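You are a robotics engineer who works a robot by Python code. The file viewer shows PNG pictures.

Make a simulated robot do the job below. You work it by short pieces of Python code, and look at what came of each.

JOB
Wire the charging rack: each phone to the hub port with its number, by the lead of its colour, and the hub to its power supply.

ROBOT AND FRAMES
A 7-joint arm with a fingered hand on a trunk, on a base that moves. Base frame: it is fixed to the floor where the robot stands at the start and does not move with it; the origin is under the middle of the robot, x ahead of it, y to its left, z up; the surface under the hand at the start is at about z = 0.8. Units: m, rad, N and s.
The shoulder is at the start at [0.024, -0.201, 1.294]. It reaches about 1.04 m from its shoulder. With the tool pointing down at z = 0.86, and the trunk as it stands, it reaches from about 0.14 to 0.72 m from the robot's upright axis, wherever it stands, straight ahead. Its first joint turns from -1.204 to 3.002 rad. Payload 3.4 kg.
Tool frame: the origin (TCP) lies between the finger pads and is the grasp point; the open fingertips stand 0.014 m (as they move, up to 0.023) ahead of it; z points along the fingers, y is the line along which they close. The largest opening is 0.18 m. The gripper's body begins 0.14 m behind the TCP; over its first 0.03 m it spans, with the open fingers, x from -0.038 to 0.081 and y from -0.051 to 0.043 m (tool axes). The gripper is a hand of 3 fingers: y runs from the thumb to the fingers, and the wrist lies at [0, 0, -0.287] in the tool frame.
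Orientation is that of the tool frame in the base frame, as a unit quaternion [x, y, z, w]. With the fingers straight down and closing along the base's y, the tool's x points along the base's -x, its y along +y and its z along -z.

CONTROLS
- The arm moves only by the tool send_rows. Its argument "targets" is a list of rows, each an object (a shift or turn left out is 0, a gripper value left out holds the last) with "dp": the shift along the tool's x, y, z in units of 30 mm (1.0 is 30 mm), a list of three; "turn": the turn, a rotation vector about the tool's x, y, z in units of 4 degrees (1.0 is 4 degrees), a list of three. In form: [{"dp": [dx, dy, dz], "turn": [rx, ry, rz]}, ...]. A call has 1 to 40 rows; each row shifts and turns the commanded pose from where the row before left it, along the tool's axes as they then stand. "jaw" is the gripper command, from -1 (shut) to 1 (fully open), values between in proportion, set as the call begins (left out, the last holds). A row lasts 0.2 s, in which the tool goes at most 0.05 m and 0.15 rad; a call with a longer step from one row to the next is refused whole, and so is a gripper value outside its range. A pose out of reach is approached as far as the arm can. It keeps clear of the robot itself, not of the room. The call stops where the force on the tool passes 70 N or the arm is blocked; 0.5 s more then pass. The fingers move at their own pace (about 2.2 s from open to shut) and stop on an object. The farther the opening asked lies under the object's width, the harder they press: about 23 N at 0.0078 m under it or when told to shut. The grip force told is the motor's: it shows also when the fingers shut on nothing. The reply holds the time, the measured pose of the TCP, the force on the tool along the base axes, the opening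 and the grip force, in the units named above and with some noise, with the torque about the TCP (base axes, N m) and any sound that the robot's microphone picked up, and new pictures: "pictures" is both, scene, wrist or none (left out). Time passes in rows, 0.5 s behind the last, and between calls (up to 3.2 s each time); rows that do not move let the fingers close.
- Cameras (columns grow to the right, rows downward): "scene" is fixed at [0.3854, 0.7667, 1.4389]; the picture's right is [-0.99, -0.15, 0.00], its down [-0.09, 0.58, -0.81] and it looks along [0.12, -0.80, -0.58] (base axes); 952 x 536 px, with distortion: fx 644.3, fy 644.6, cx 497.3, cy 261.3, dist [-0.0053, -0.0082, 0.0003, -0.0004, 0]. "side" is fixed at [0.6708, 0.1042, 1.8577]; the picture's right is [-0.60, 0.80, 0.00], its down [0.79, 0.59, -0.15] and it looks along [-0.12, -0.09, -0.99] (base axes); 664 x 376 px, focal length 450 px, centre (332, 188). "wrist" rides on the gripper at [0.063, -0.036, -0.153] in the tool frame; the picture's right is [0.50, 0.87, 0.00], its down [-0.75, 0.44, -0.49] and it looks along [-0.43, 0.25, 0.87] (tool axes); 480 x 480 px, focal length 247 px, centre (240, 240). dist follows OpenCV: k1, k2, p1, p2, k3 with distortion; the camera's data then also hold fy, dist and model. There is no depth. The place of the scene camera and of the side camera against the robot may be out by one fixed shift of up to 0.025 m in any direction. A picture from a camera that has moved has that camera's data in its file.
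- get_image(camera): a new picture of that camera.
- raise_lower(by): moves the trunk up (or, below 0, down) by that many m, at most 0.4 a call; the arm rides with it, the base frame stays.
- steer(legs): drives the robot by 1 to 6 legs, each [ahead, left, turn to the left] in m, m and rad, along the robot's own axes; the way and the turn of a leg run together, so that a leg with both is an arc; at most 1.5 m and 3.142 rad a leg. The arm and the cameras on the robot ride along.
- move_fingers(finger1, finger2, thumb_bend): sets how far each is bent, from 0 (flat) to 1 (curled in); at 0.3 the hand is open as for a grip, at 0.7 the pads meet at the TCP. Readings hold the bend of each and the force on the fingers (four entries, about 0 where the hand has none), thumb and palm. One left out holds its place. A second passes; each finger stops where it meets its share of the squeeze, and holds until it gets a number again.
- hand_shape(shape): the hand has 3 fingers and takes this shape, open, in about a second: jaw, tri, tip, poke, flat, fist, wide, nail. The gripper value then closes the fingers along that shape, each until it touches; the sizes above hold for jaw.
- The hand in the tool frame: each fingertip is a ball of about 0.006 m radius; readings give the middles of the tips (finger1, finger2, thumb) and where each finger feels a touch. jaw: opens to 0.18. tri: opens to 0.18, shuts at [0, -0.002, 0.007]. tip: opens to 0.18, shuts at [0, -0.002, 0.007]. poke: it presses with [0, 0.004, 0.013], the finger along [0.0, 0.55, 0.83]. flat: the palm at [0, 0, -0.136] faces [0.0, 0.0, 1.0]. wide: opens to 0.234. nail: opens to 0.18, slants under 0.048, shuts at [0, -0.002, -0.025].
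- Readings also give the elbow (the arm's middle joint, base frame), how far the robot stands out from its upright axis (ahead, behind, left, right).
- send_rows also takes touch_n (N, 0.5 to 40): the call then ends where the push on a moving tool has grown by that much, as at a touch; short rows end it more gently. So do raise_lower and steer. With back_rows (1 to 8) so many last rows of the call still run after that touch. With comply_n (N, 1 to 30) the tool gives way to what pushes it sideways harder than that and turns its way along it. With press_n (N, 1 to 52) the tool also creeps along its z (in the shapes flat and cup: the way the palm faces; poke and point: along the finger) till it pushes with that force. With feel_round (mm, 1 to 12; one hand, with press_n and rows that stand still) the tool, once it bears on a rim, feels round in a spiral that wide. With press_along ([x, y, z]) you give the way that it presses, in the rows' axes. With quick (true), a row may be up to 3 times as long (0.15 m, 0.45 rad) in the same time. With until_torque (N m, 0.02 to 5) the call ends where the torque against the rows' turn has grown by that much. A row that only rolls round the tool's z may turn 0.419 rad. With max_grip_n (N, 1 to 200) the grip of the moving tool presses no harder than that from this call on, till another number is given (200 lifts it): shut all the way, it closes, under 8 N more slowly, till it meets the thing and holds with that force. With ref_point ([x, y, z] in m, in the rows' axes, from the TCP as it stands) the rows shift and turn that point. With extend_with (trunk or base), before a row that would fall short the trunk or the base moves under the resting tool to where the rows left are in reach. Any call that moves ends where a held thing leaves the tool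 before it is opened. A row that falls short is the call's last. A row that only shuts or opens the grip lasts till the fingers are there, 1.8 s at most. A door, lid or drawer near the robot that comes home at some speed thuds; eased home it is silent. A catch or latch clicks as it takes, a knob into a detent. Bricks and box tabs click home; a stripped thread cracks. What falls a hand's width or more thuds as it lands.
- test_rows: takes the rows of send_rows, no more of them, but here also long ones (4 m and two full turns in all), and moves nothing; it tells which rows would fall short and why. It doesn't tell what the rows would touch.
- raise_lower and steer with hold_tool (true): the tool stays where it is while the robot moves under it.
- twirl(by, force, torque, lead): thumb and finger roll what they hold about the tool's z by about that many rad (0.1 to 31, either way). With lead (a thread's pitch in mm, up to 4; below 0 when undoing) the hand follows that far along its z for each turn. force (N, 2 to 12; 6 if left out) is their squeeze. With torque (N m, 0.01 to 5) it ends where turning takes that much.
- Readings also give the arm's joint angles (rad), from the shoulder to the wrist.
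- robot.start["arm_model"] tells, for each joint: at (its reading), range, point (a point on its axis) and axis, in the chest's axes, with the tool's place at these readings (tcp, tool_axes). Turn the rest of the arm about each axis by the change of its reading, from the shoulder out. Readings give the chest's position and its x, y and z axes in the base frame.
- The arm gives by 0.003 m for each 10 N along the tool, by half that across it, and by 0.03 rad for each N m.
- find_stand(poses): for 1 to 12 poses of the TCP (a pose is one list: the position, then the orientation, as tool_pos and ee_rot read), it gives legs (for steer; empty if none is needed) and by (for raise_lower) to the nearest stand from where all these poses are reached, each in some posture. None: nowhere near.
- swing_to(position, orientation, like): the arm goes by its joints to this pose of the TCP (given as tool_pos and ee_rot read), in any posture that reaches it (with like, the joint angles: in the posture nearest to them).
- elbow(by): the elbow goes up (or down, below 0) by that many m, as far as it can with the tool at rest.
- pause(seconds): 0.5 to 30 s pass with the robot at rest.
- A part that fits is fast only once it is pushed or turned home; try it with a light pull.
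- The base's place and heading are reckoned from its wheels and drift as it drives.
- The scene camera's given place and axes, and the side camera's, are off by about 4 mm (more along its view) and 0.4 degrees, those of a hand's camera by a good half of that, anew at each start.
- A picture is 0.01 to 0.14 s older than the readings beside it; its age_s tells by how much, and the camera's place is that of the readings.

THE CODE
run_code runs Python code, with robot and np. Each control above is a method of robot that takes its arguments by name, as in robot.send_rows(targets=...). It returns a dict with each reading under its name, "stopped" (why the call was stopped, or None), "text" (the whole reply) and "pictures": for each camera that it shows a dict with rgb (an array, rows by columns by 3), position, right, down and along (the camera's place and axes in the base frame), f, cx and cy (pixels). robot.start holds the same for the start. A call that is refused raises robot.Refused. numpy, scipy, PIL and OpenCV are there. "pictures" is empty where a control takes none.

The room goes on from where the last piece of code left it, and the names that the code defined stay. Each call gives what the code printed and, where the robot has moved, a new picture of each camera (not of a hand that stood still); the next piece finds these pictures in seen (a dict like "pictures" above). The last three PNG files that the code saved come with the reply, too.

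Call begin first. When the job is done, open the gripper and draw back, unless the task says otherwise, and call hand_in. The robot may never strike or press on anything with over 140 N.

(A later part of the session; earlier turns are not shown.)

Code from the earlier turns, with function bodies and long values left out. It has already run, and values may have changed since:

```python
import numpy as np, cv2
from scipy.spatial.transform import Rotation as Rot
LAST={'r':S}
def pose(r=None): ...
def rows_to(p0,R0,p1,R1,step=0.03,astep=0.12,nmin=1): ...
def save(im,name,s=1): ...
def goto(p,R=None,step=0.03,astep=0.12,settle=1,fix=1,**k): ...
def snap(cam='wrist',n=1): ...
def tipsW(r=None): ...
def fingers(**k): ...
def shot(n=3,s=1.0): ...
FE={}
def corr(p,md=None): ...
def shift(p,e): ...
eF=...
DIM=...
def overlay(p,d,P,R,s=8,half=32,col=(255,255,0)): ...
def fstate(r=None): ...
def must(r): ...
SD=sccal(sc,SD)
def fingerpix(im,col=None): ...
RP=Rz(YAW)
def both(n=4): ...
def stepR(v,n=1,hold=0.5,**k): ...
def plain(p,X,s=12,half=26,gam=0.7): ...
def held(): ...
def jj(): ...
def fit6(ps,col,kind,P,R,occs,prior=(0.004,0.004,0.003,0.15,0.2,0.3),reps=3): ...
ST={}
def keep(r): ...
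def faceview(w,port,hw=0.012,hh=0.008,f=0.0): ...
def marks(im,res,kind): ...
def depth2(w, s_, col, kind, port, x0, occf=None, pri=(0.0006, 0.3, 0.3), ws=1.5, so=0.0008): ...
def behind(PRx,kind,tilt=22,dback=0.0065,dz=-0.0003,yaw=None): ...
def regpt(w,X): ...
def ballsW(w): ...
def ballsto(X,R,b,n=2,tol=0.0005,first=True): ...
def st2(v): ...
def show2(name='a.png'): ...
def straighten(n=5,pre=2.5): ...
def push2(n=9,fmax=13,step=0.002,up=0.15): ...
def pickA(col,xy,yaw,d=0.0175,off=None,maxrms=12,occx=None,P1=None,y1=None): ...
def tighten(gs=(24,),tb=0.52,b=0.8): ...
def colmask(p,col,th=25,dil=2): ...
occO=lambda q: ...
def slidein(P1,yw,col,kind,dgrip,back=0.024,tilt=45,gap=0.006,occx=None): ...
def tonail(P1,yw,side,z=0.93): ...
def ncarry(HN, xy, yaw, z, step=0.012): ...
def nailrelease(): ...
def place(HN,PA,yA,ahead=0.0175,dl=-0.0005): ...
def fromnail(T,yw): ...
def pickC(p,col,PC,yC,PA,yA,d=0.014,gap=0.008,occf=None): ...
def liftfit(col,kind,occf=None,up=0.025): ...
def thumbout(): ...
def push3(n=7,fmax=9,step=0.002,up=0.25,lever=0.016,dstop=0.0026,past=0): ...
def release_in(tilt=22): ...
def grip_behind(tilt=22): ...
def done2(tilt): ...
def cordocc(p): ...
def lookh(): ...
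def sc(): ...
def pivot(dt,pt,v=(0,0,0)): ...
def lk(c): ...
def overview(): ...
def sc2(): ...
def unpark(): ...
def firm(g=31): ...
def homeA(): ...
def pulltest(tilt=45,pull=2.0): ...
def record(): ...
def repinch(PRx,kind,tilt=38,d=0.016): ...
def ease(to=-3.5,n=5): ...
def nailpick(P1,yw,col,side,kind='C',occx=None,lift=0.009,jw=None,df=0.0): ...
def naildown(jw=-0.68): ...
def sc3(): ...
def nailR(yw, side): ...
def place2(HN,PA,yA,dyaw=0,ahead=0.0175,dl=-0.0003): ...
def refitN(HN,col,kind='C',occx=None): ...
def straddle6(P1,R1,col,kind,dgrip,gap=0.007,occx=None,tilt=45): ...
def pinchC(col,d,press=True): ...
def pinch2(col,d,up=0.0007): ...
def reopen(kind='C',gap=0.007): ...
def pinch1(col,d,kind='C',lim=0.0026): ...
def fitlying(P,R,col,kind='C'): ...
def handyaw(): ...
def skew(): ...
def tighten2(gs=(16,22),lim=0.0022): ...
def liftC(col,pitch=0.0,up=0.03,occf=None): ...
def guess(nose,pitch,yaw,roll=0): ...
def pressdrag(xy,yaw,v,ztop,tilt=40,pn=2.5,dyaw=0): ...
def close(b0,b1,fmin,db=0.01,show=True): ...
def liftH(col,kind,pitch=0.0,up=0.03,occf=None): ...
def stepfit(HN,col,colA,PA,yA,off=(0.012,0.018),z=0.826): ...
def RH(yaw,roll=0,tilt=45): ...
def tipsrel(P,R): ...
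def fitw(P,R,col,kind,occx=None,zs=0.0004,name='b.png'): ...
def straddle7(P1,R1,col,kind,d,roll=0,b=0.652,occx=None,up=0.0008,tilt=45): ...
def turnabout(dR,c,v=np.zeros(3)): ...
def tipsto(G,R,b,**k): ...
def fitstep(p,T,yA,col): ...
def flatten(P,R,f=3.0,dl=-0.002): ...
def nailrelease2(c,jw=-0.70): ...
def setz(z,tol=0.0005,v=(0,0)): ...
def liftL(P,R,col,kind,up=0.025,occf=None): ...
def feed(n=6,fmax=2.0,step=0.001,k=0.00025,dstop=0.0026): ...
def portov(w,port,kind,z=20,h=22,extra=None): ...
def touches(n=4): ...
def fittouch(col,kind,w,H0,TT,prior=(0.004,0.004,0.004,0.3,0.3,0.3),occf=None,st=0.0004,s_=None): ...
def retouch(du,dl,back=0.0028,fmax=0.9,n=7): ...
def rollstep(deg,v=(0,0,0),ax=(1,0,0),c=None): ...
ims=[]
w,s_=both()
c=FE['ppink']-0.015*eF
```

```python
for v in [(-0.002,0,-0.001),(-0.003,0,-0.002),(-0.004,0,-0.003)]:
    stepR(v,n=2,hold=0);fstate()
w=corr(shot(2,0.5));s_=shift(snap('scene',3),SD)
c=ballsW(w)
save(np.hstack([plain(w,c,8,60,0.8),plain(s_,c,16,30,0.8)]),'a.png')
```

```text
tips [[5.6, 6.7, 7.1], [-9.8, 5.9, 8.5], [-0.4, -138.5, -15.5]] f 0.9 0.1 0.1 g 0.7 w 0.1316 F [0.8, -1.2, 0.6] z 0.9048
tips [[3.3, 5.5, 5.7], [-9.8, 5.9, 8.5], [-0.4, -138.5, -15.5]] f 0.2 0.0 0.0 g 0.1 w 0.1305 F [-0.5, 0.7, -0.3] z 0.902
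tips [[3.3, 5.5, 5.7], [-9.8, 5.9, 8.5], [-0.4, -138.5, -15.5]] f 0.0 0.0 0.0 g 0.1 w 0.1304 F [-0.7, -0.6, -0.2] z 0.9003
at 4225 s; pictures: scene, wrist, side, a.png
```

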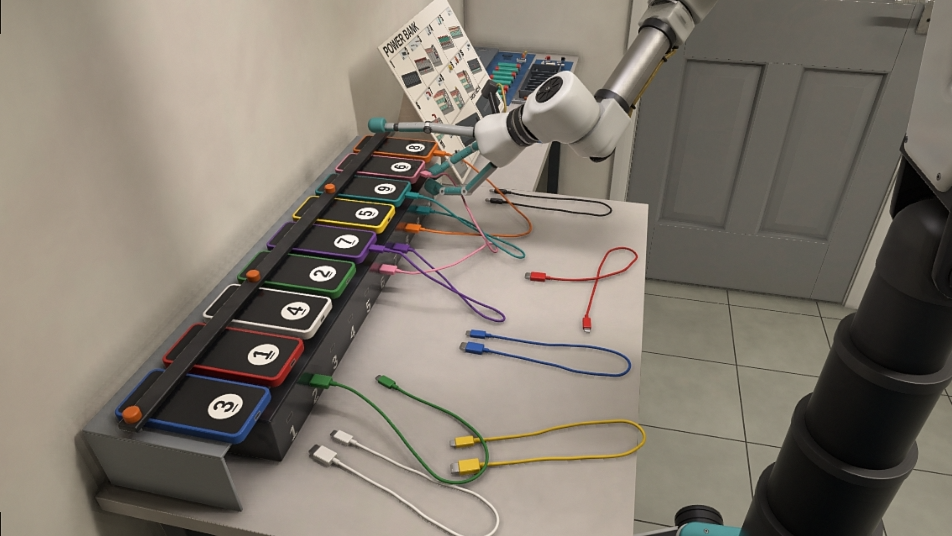

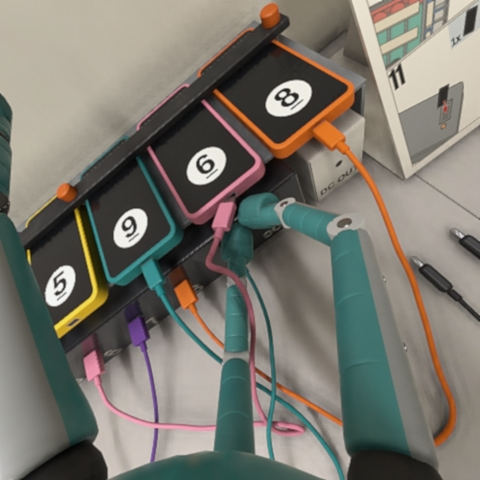

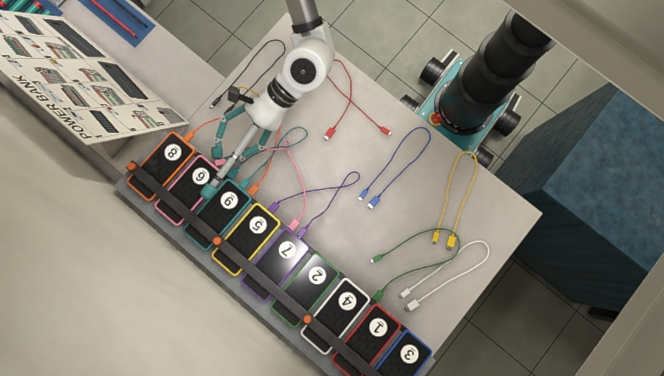

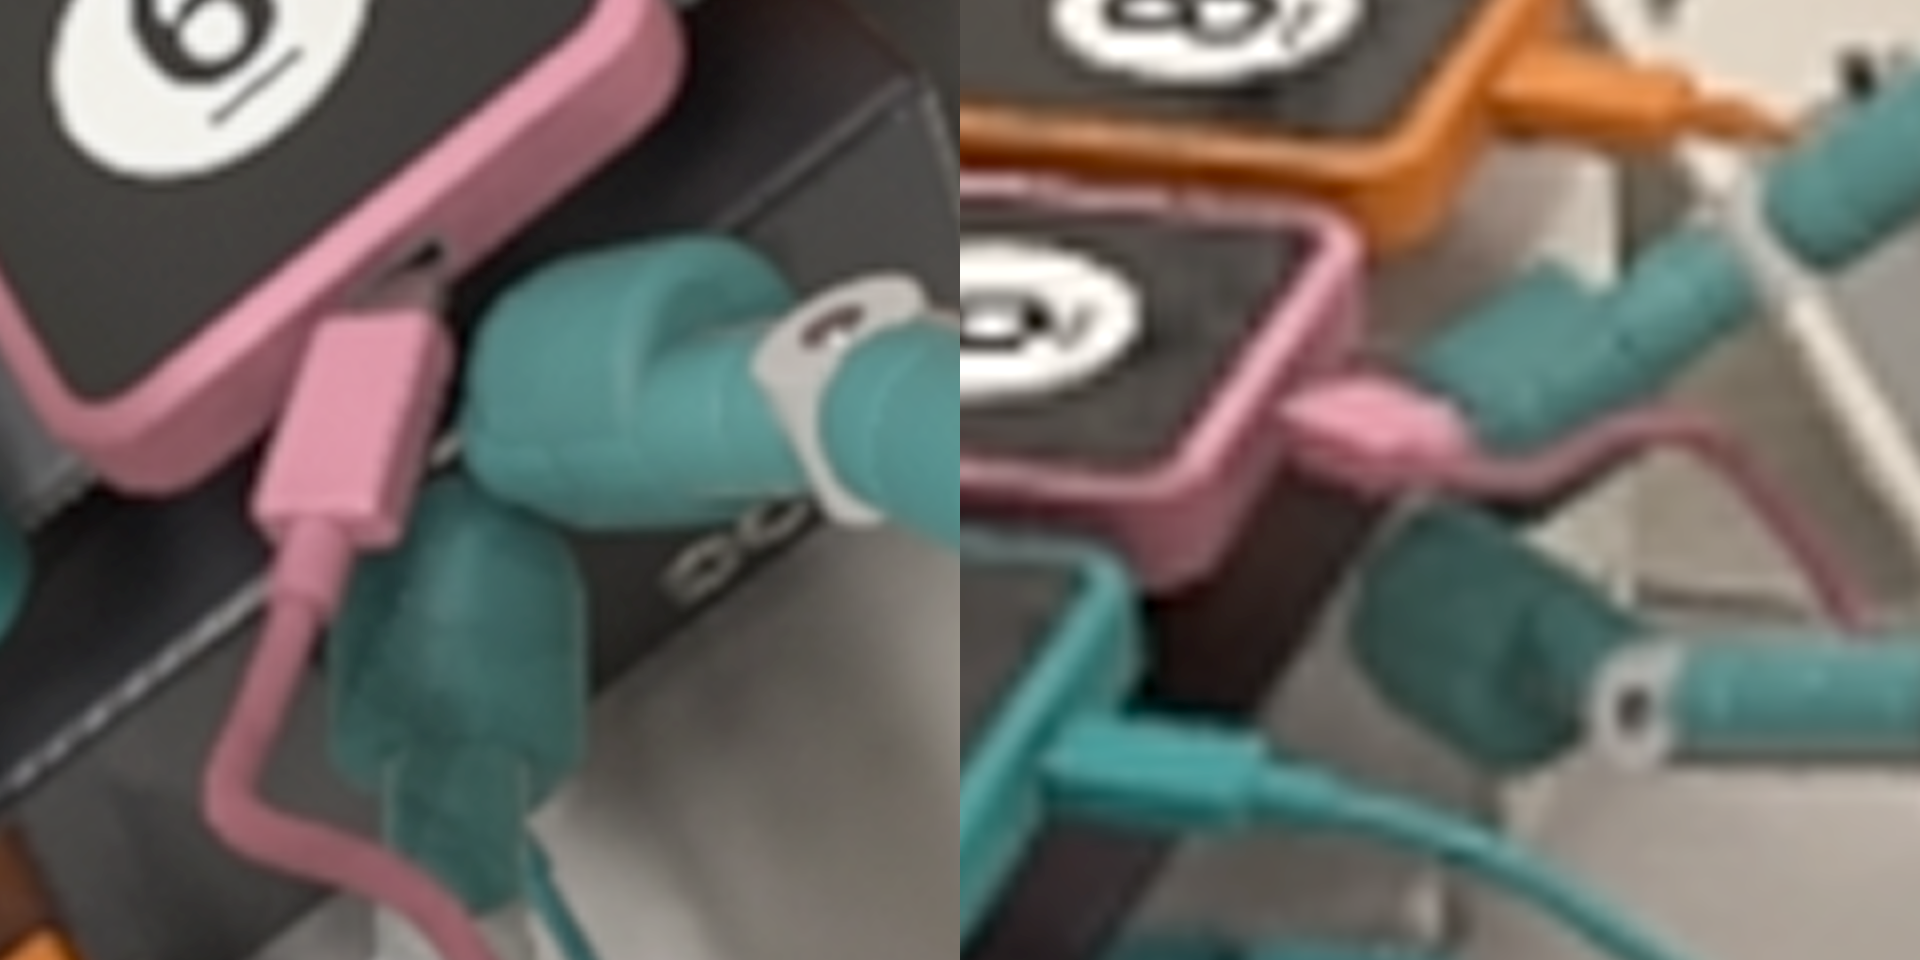

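```python
w,s_=both()
Rg=RP*Rot.from_euler('ZYX',[-40,0,0],degrees=True);Pg=FE['ppink']+RP.apply([-0.0005,0.001,0])-Rg.apply([0.0062,0,0])
Pq,Rq=Pg,Rg
for k in range(2): Pq,Rq=fit6([w,s_],'pink','C',Pq,Rq,[fingerpix(w['rgb']),fingerpix(s_['rgb'])],prior=(0.003,0.003,0.001,0.2,0.2,0.3))
print((RP.inv().apply(Pq+Rq.apply([0.0062,0,0])-FE['ppink'])*1000).round(1),(RP.inv()*Rq).as_euler('ZYX',degrees=True))
save(np.hstack([overlay(w,DIM['C'],Pq,Rq,10,32),overlay(s_,DIM['C'],Pq,Rq,16,20)]),'a.png')
```

```text
reg ['dcout', 'pyellow', 'Lyellow', 'Lteal', 'Lpink', 'Lorange'] shift mm [-0.7  0.5  0.3] res px 0.13
pose [ 0.6683 -0.2161  0.8988] yaw,pitch(down),roll [-44.4  11.9   0.7] rms 9.7
pose [ 0.6679 -0.2162  0.8993] yaw,pitch(down),roll [-44.5  11.9   0.2] rms 9.6
[-0.9  0.   1. ] [-41.2557  11.8619   0.1548]
at 4226 s; pictures: scene, wrist, side, a.png
```

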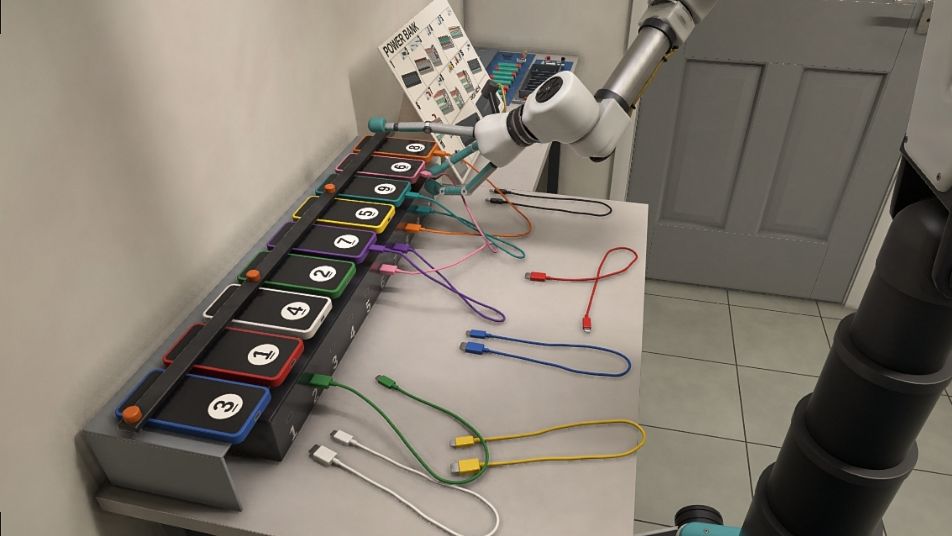

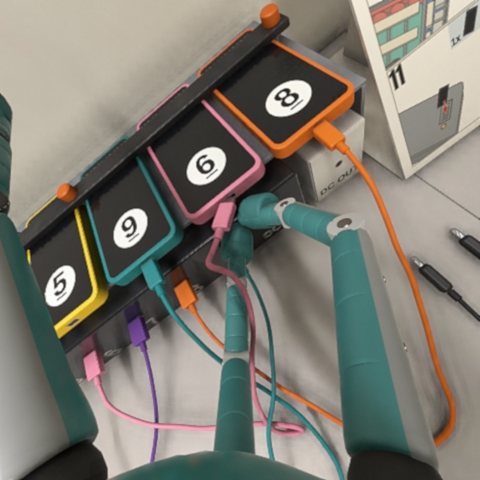

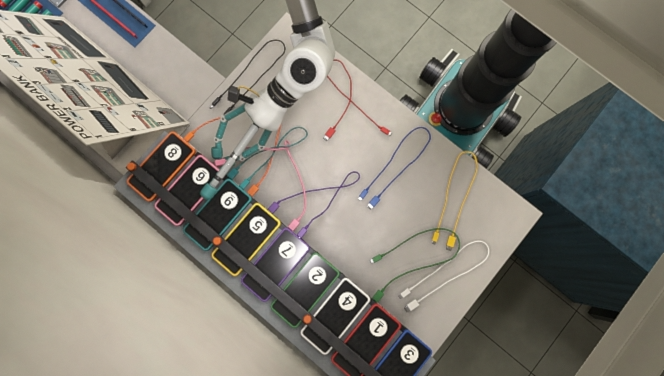

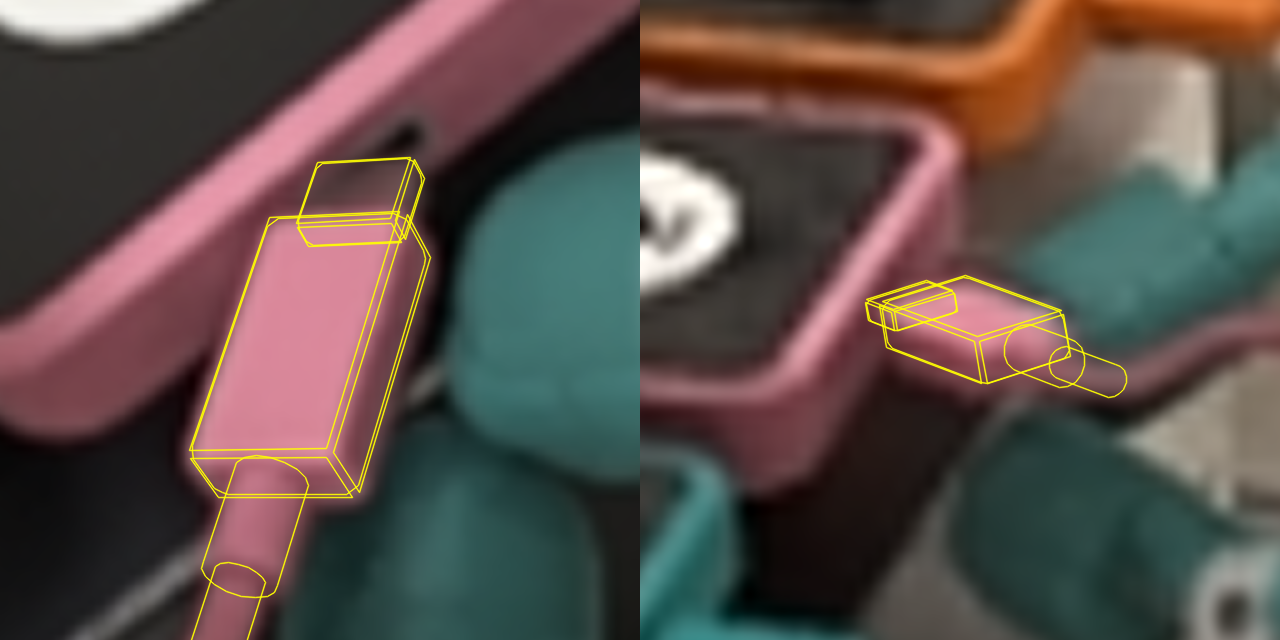

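```python
stepR((-0.004,0.002,-0.007),n=3,hold=0)
fingers(finger1=0.66,finger2=0.66);fingers(finger1=0.63,finger2=0.63);fingers(finger1=0.60,finger2=0.60);fstate()
w,s_=both();c=FE['ppink']-0.03*eF
save(np.hstack([plain(w,c,5,96,0.8),plain(s_,c,10,48,0.8)]),'a.png');print(tipsW().round(4))
```

```text
tips [[25.4, 15.3, 7.1], [-24.7, 14.2, 8.3], [-0.4, -138.5, -15.5]] f 0.0 0.1 0.1 g 0.0 w 0.1412 F [-0.21, -0.2, -0.49] z 0.8929
reg ['dcout', 'pyellow', 'Lteal', 'ppink', 'Lpink', 'Lorange'] shift mm [-0.2  2.3  0.6] res px 0.10
[[ 0.6432 -0.2412  0.8895]
 [ 0.6433 -0.1962  0.8674]
 [ 0.7223 -0.1569  0.9966]]
at 4230 s; pictures: scene, wrist, side, a.png
```

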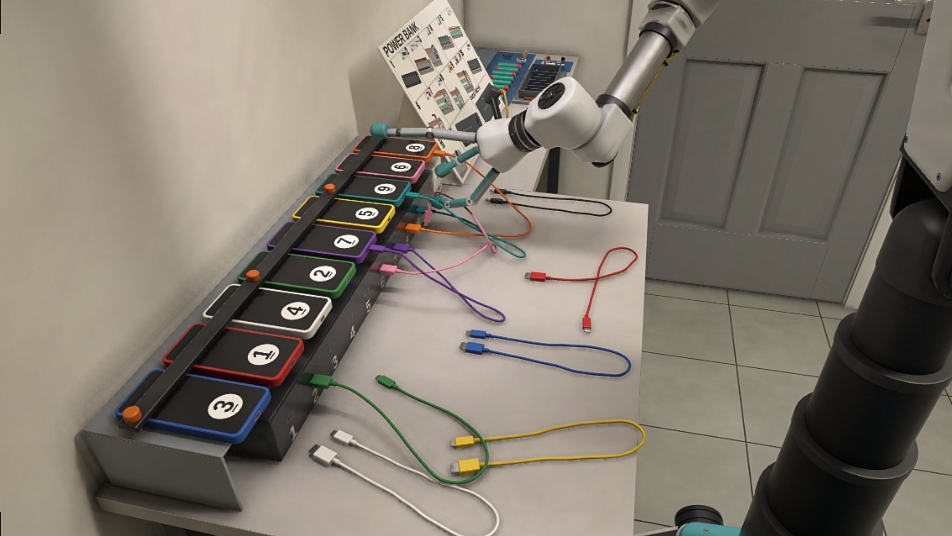

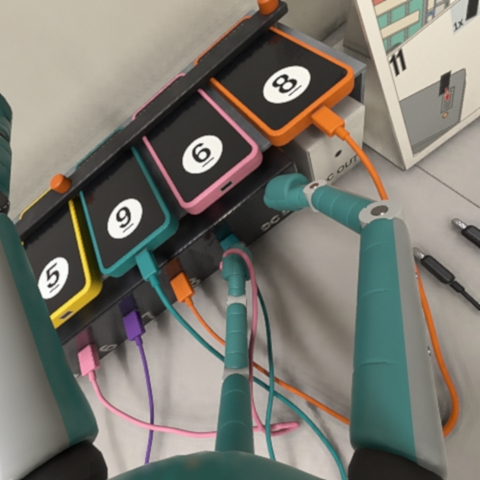

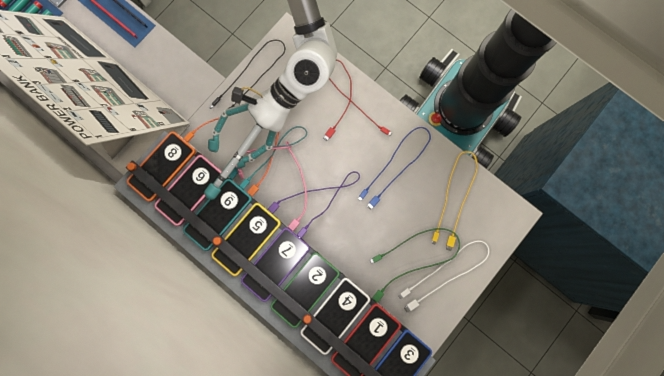

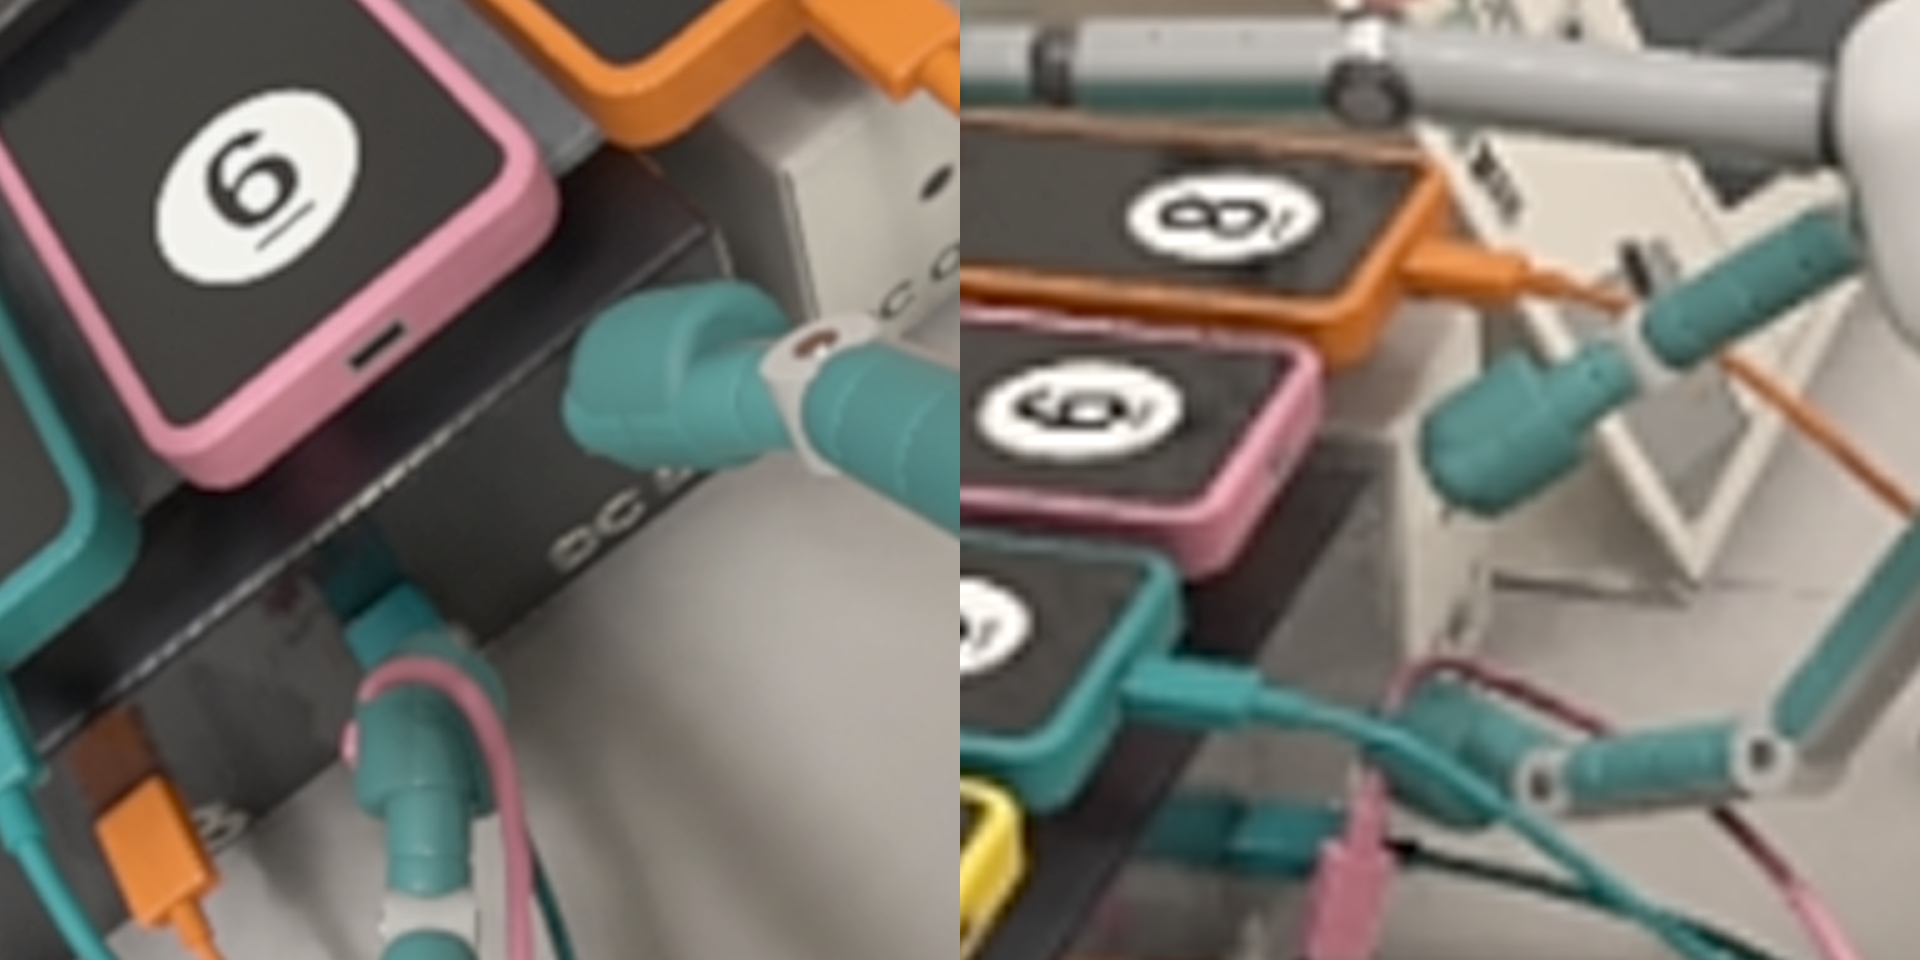

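```python
P,R=pose()
must(goto(P+[-0.012,0,0.025],R,step=0.003,fix=0));must(goto(P+[-0.045,0,0.06],R,step=0.004,fix=0));jj()
w,s_=both();c=tipsW()[1]-[0,0,0.02]
save(np.hstack([plain(w,c,5,96,0.8),plain(s_,c,10,48,0.8)]),'a.png');print(tipsW().round(4))
```

```text
q [0.92, 1.21, -1.76, 2.08, -0.18, -1.15, -1.77] elbow [0.17, -0.39, 1.27]
reg ['Lteal', 'ppink', 'Lpink', 'Lorange'] shift mm [1.3 1.7 0. ] res px 0.12
[[ 0.5969 -0.2412  0.9499]
 [ 0.597  -0.1962  0.9278]
 [ 0.676  -0.1569  1.057 ]]
at 4237 s; pictures: scene, wrist, side, a.png
```

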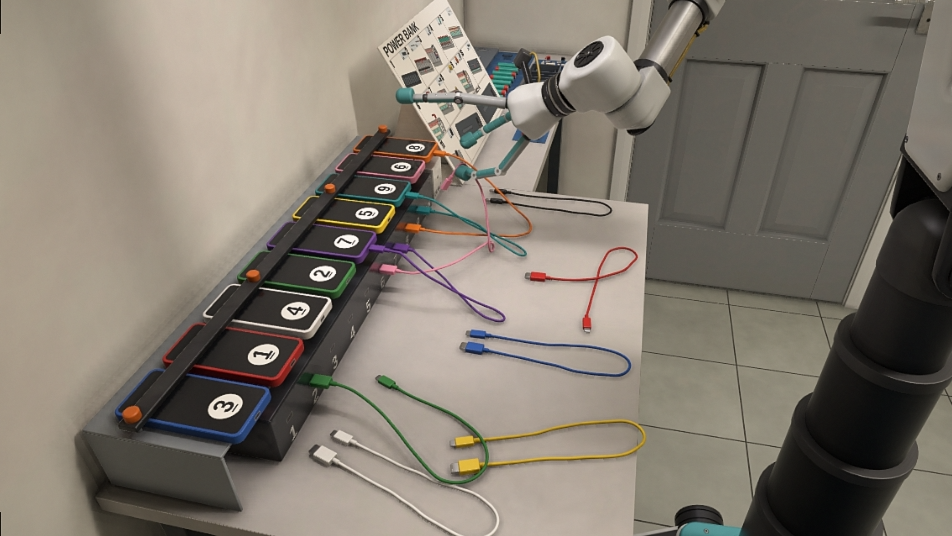

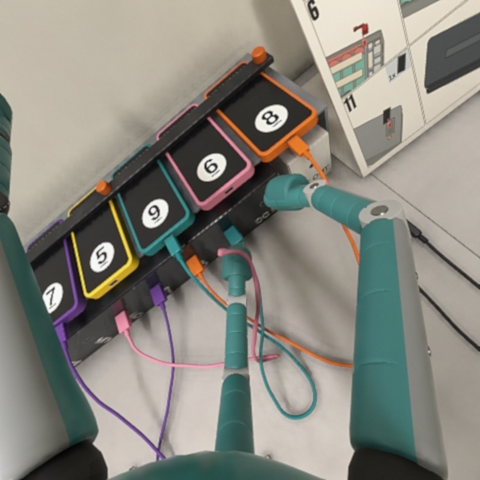

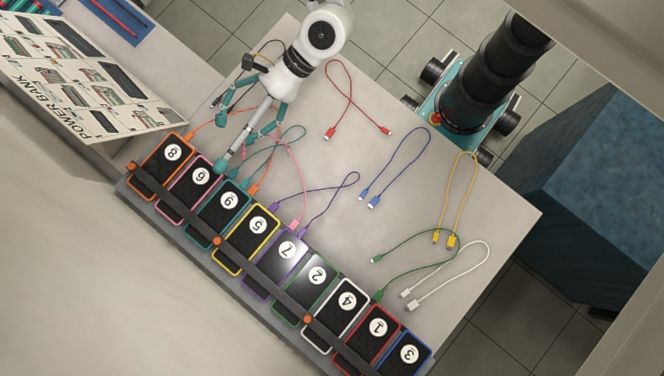

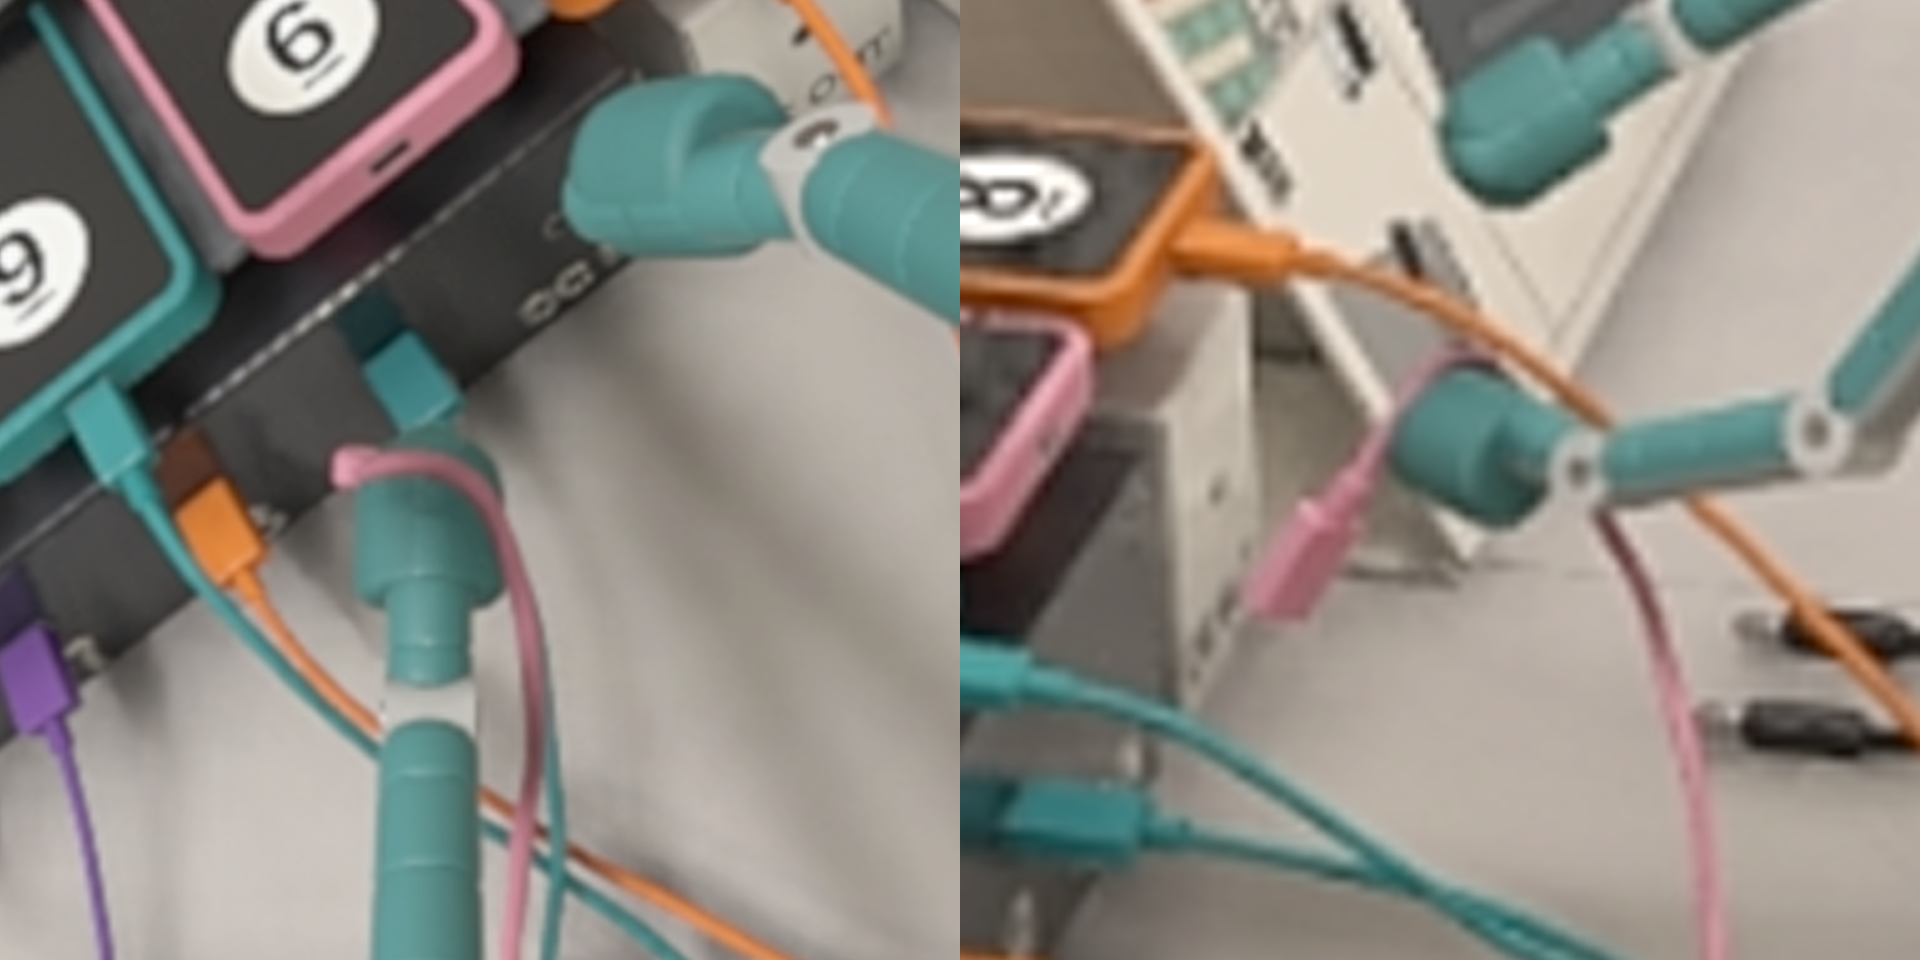

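```python
P,R=pose();t=tipsW()[1];off=P-t
must(goto(np.array([0.55,-0.15,0.915])+off,R,step=0.004,fix=0));must(goto(np.array([0.54,-0.085,0.885])+off,R,step=0.004,fix=0));must(goto(np.array([0.54,-0.08,0.86])+off,R,step=0.004,fix=0));jj()
w=corr(shot(2,0.5));s_=shift(snap('scene',3),SD);c=tipsW()[1]-[0,0,0.02]
save(np.hstack([plain(w,c,5,96,0.8),plain(s_,c,8,60,0.8)]),'a.png');print(tipsW().round(4))
```

```text
q [0.8, 0.93, -1.86, 2.07, -0.3, -1.45, -1.65] elbow [0.22, -0.34, 1.19]
[[ 0.54   -0.1244  0.881 ]
 [ 0.5401 -0.0794  0.8589]
 [ 0.6191 -0.0401  0.9881]]
at 4247 s; pictures: scene, wrist, side, a.png
```

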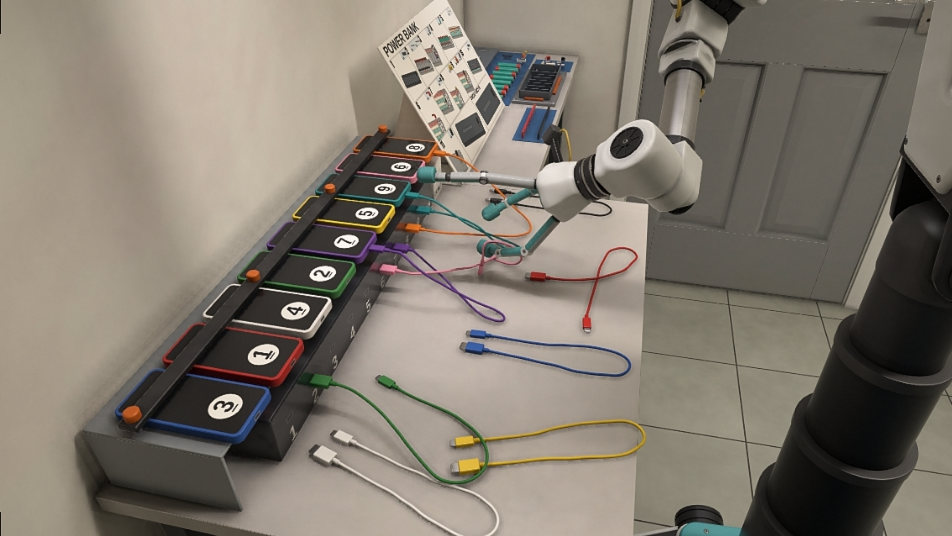

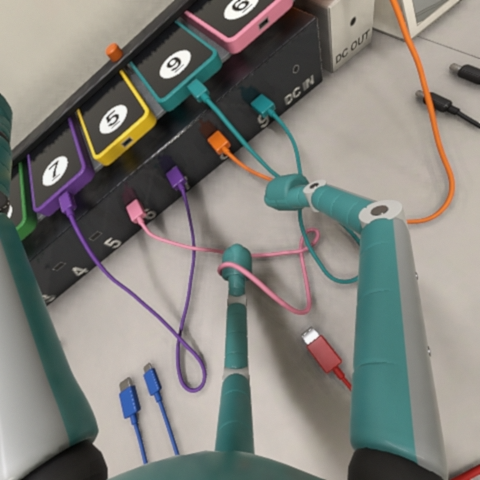

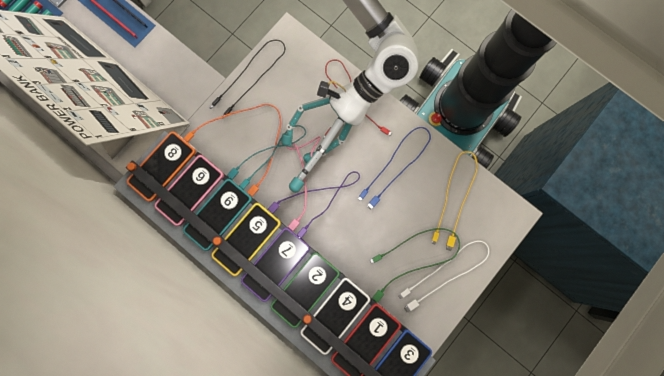

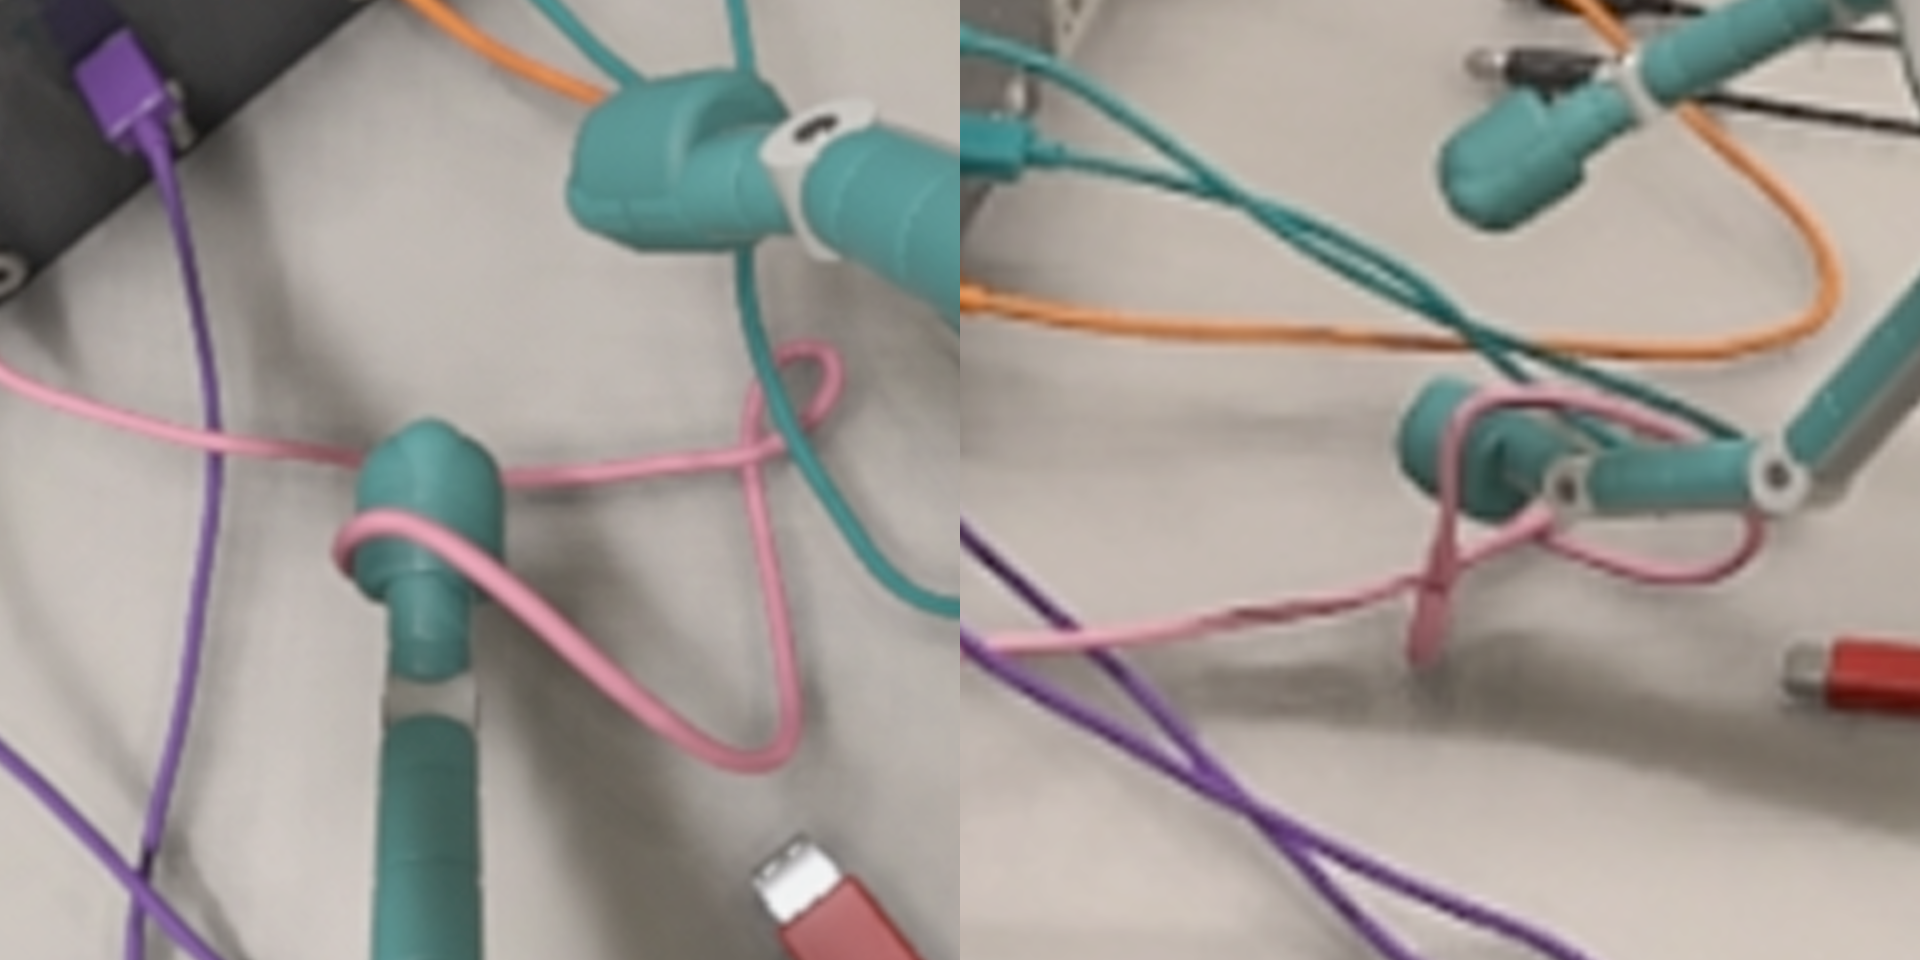

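```python
P,R=pose();t=tipsW()[1];off=P-t
goto(np.array([0.54,-0.075,0.846])+off,R,step=0.003,fix=0,touch_n=2.5);print(LAST['r']['stopped'])
goto(np.array([0.515,-0.072,0.83])+off,R,step=0.003,fix=0,touch_n=2.5);print(LAST['r']['stopped']);jj()
w=corr(shot(2,0.5));s_=shift(snap('scene',3),SD);c=tipsW()[1]-[0,0,0.01]
save(np.hstack([plain(w,c,5,96,0.8),plain(s_,c,8,60,0.8)]),'a.png');print(tipsW().round(4))
```

```text
None
None
q [0.74, 0.9, -1.89, 2.02, -0.36, -1.47, -1.6] elbow [0.22, -0.33, 1.17]
[[ 0.5161 -0.1161  0.852 ]
 [ 0.5162 -0.0711  0.8299]
 [ 0.5952 -0.0318  0.9591]]
at 4252 s; pictures: scene, wrist, side, a.png
```

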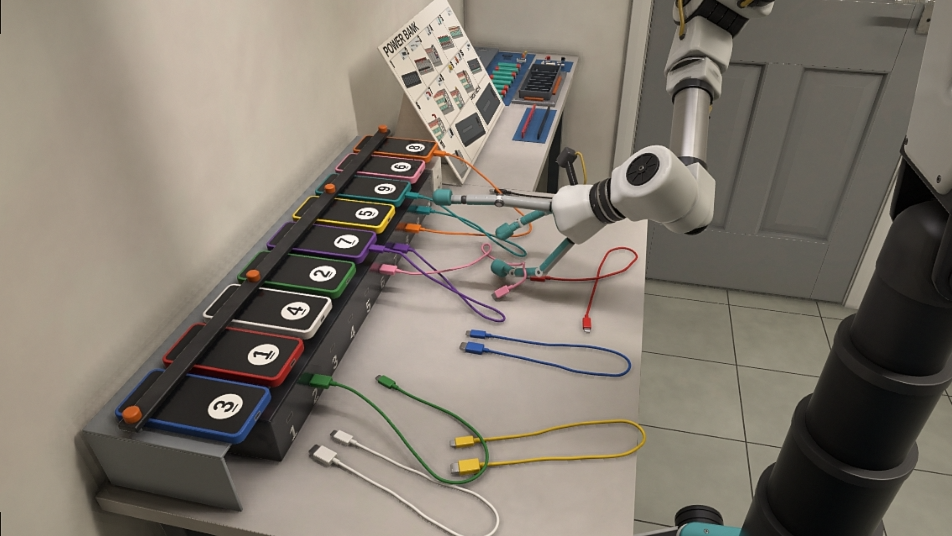

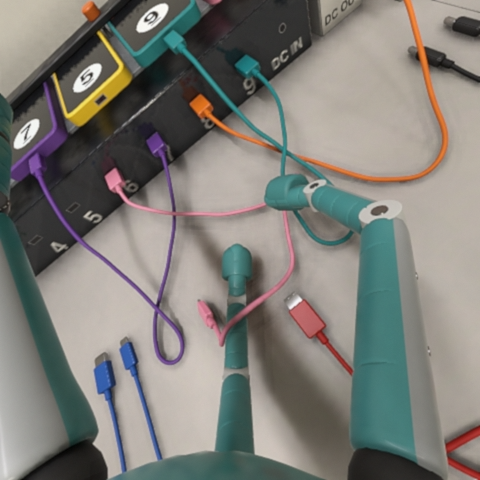

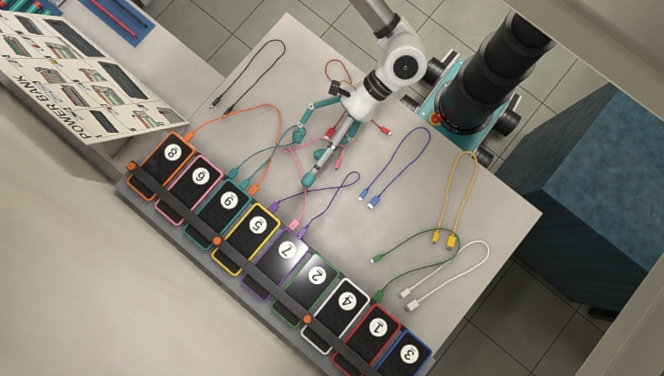

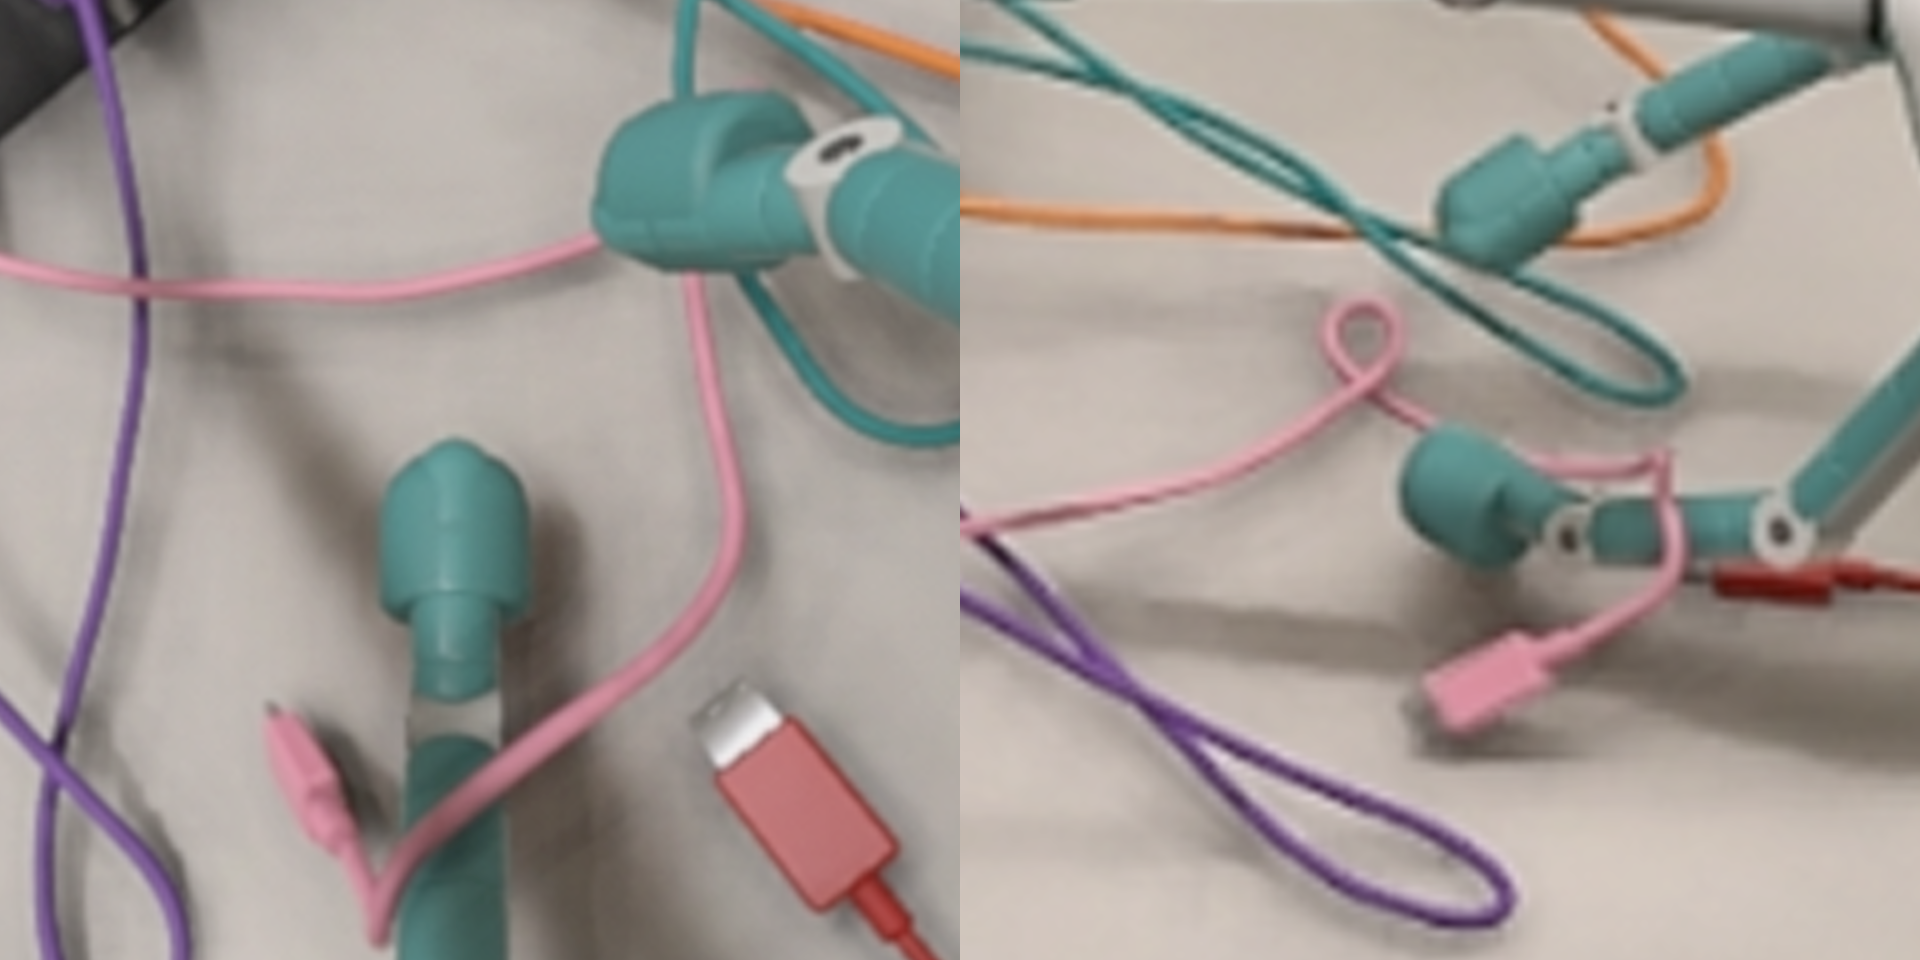

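```python
P,R=pose()
goto(P+[-0.004,0.003,-0.006],R,step=0.003,fix=0,touch_n=2.5);print(LAST['r']['stopped'])
P,R=pose();goto(P+[-0.034,0.02,0.0],R,step=0.003,fix=0,touch_n=2.5);print(LAST['r']['stopped']);jj()
w=corr(shot(2,0.5));s_=shift(snap('scene',3),SD);c=tipsW()[1]-[0,0,0.01]
save(np.hstack([plain(w,c,5,96,0.8),plain(s_,c,8,60,0.8)]),'a.png');print(tipsW().round(4))
```

```text
None
None
q [0.68, 0.86, -1.91, 2.05, -0.42, -1.56, -1.58] elbow [0.21, -0.32, 1.15]
[[ 0.4789 -0.0928  0.8447]
 [ 0.479  -0.0478  0.8226]
 [ 0.558  -0.0085  0.9518]]
at 4257 s; pictures: scene, wrist, side, a.png
```

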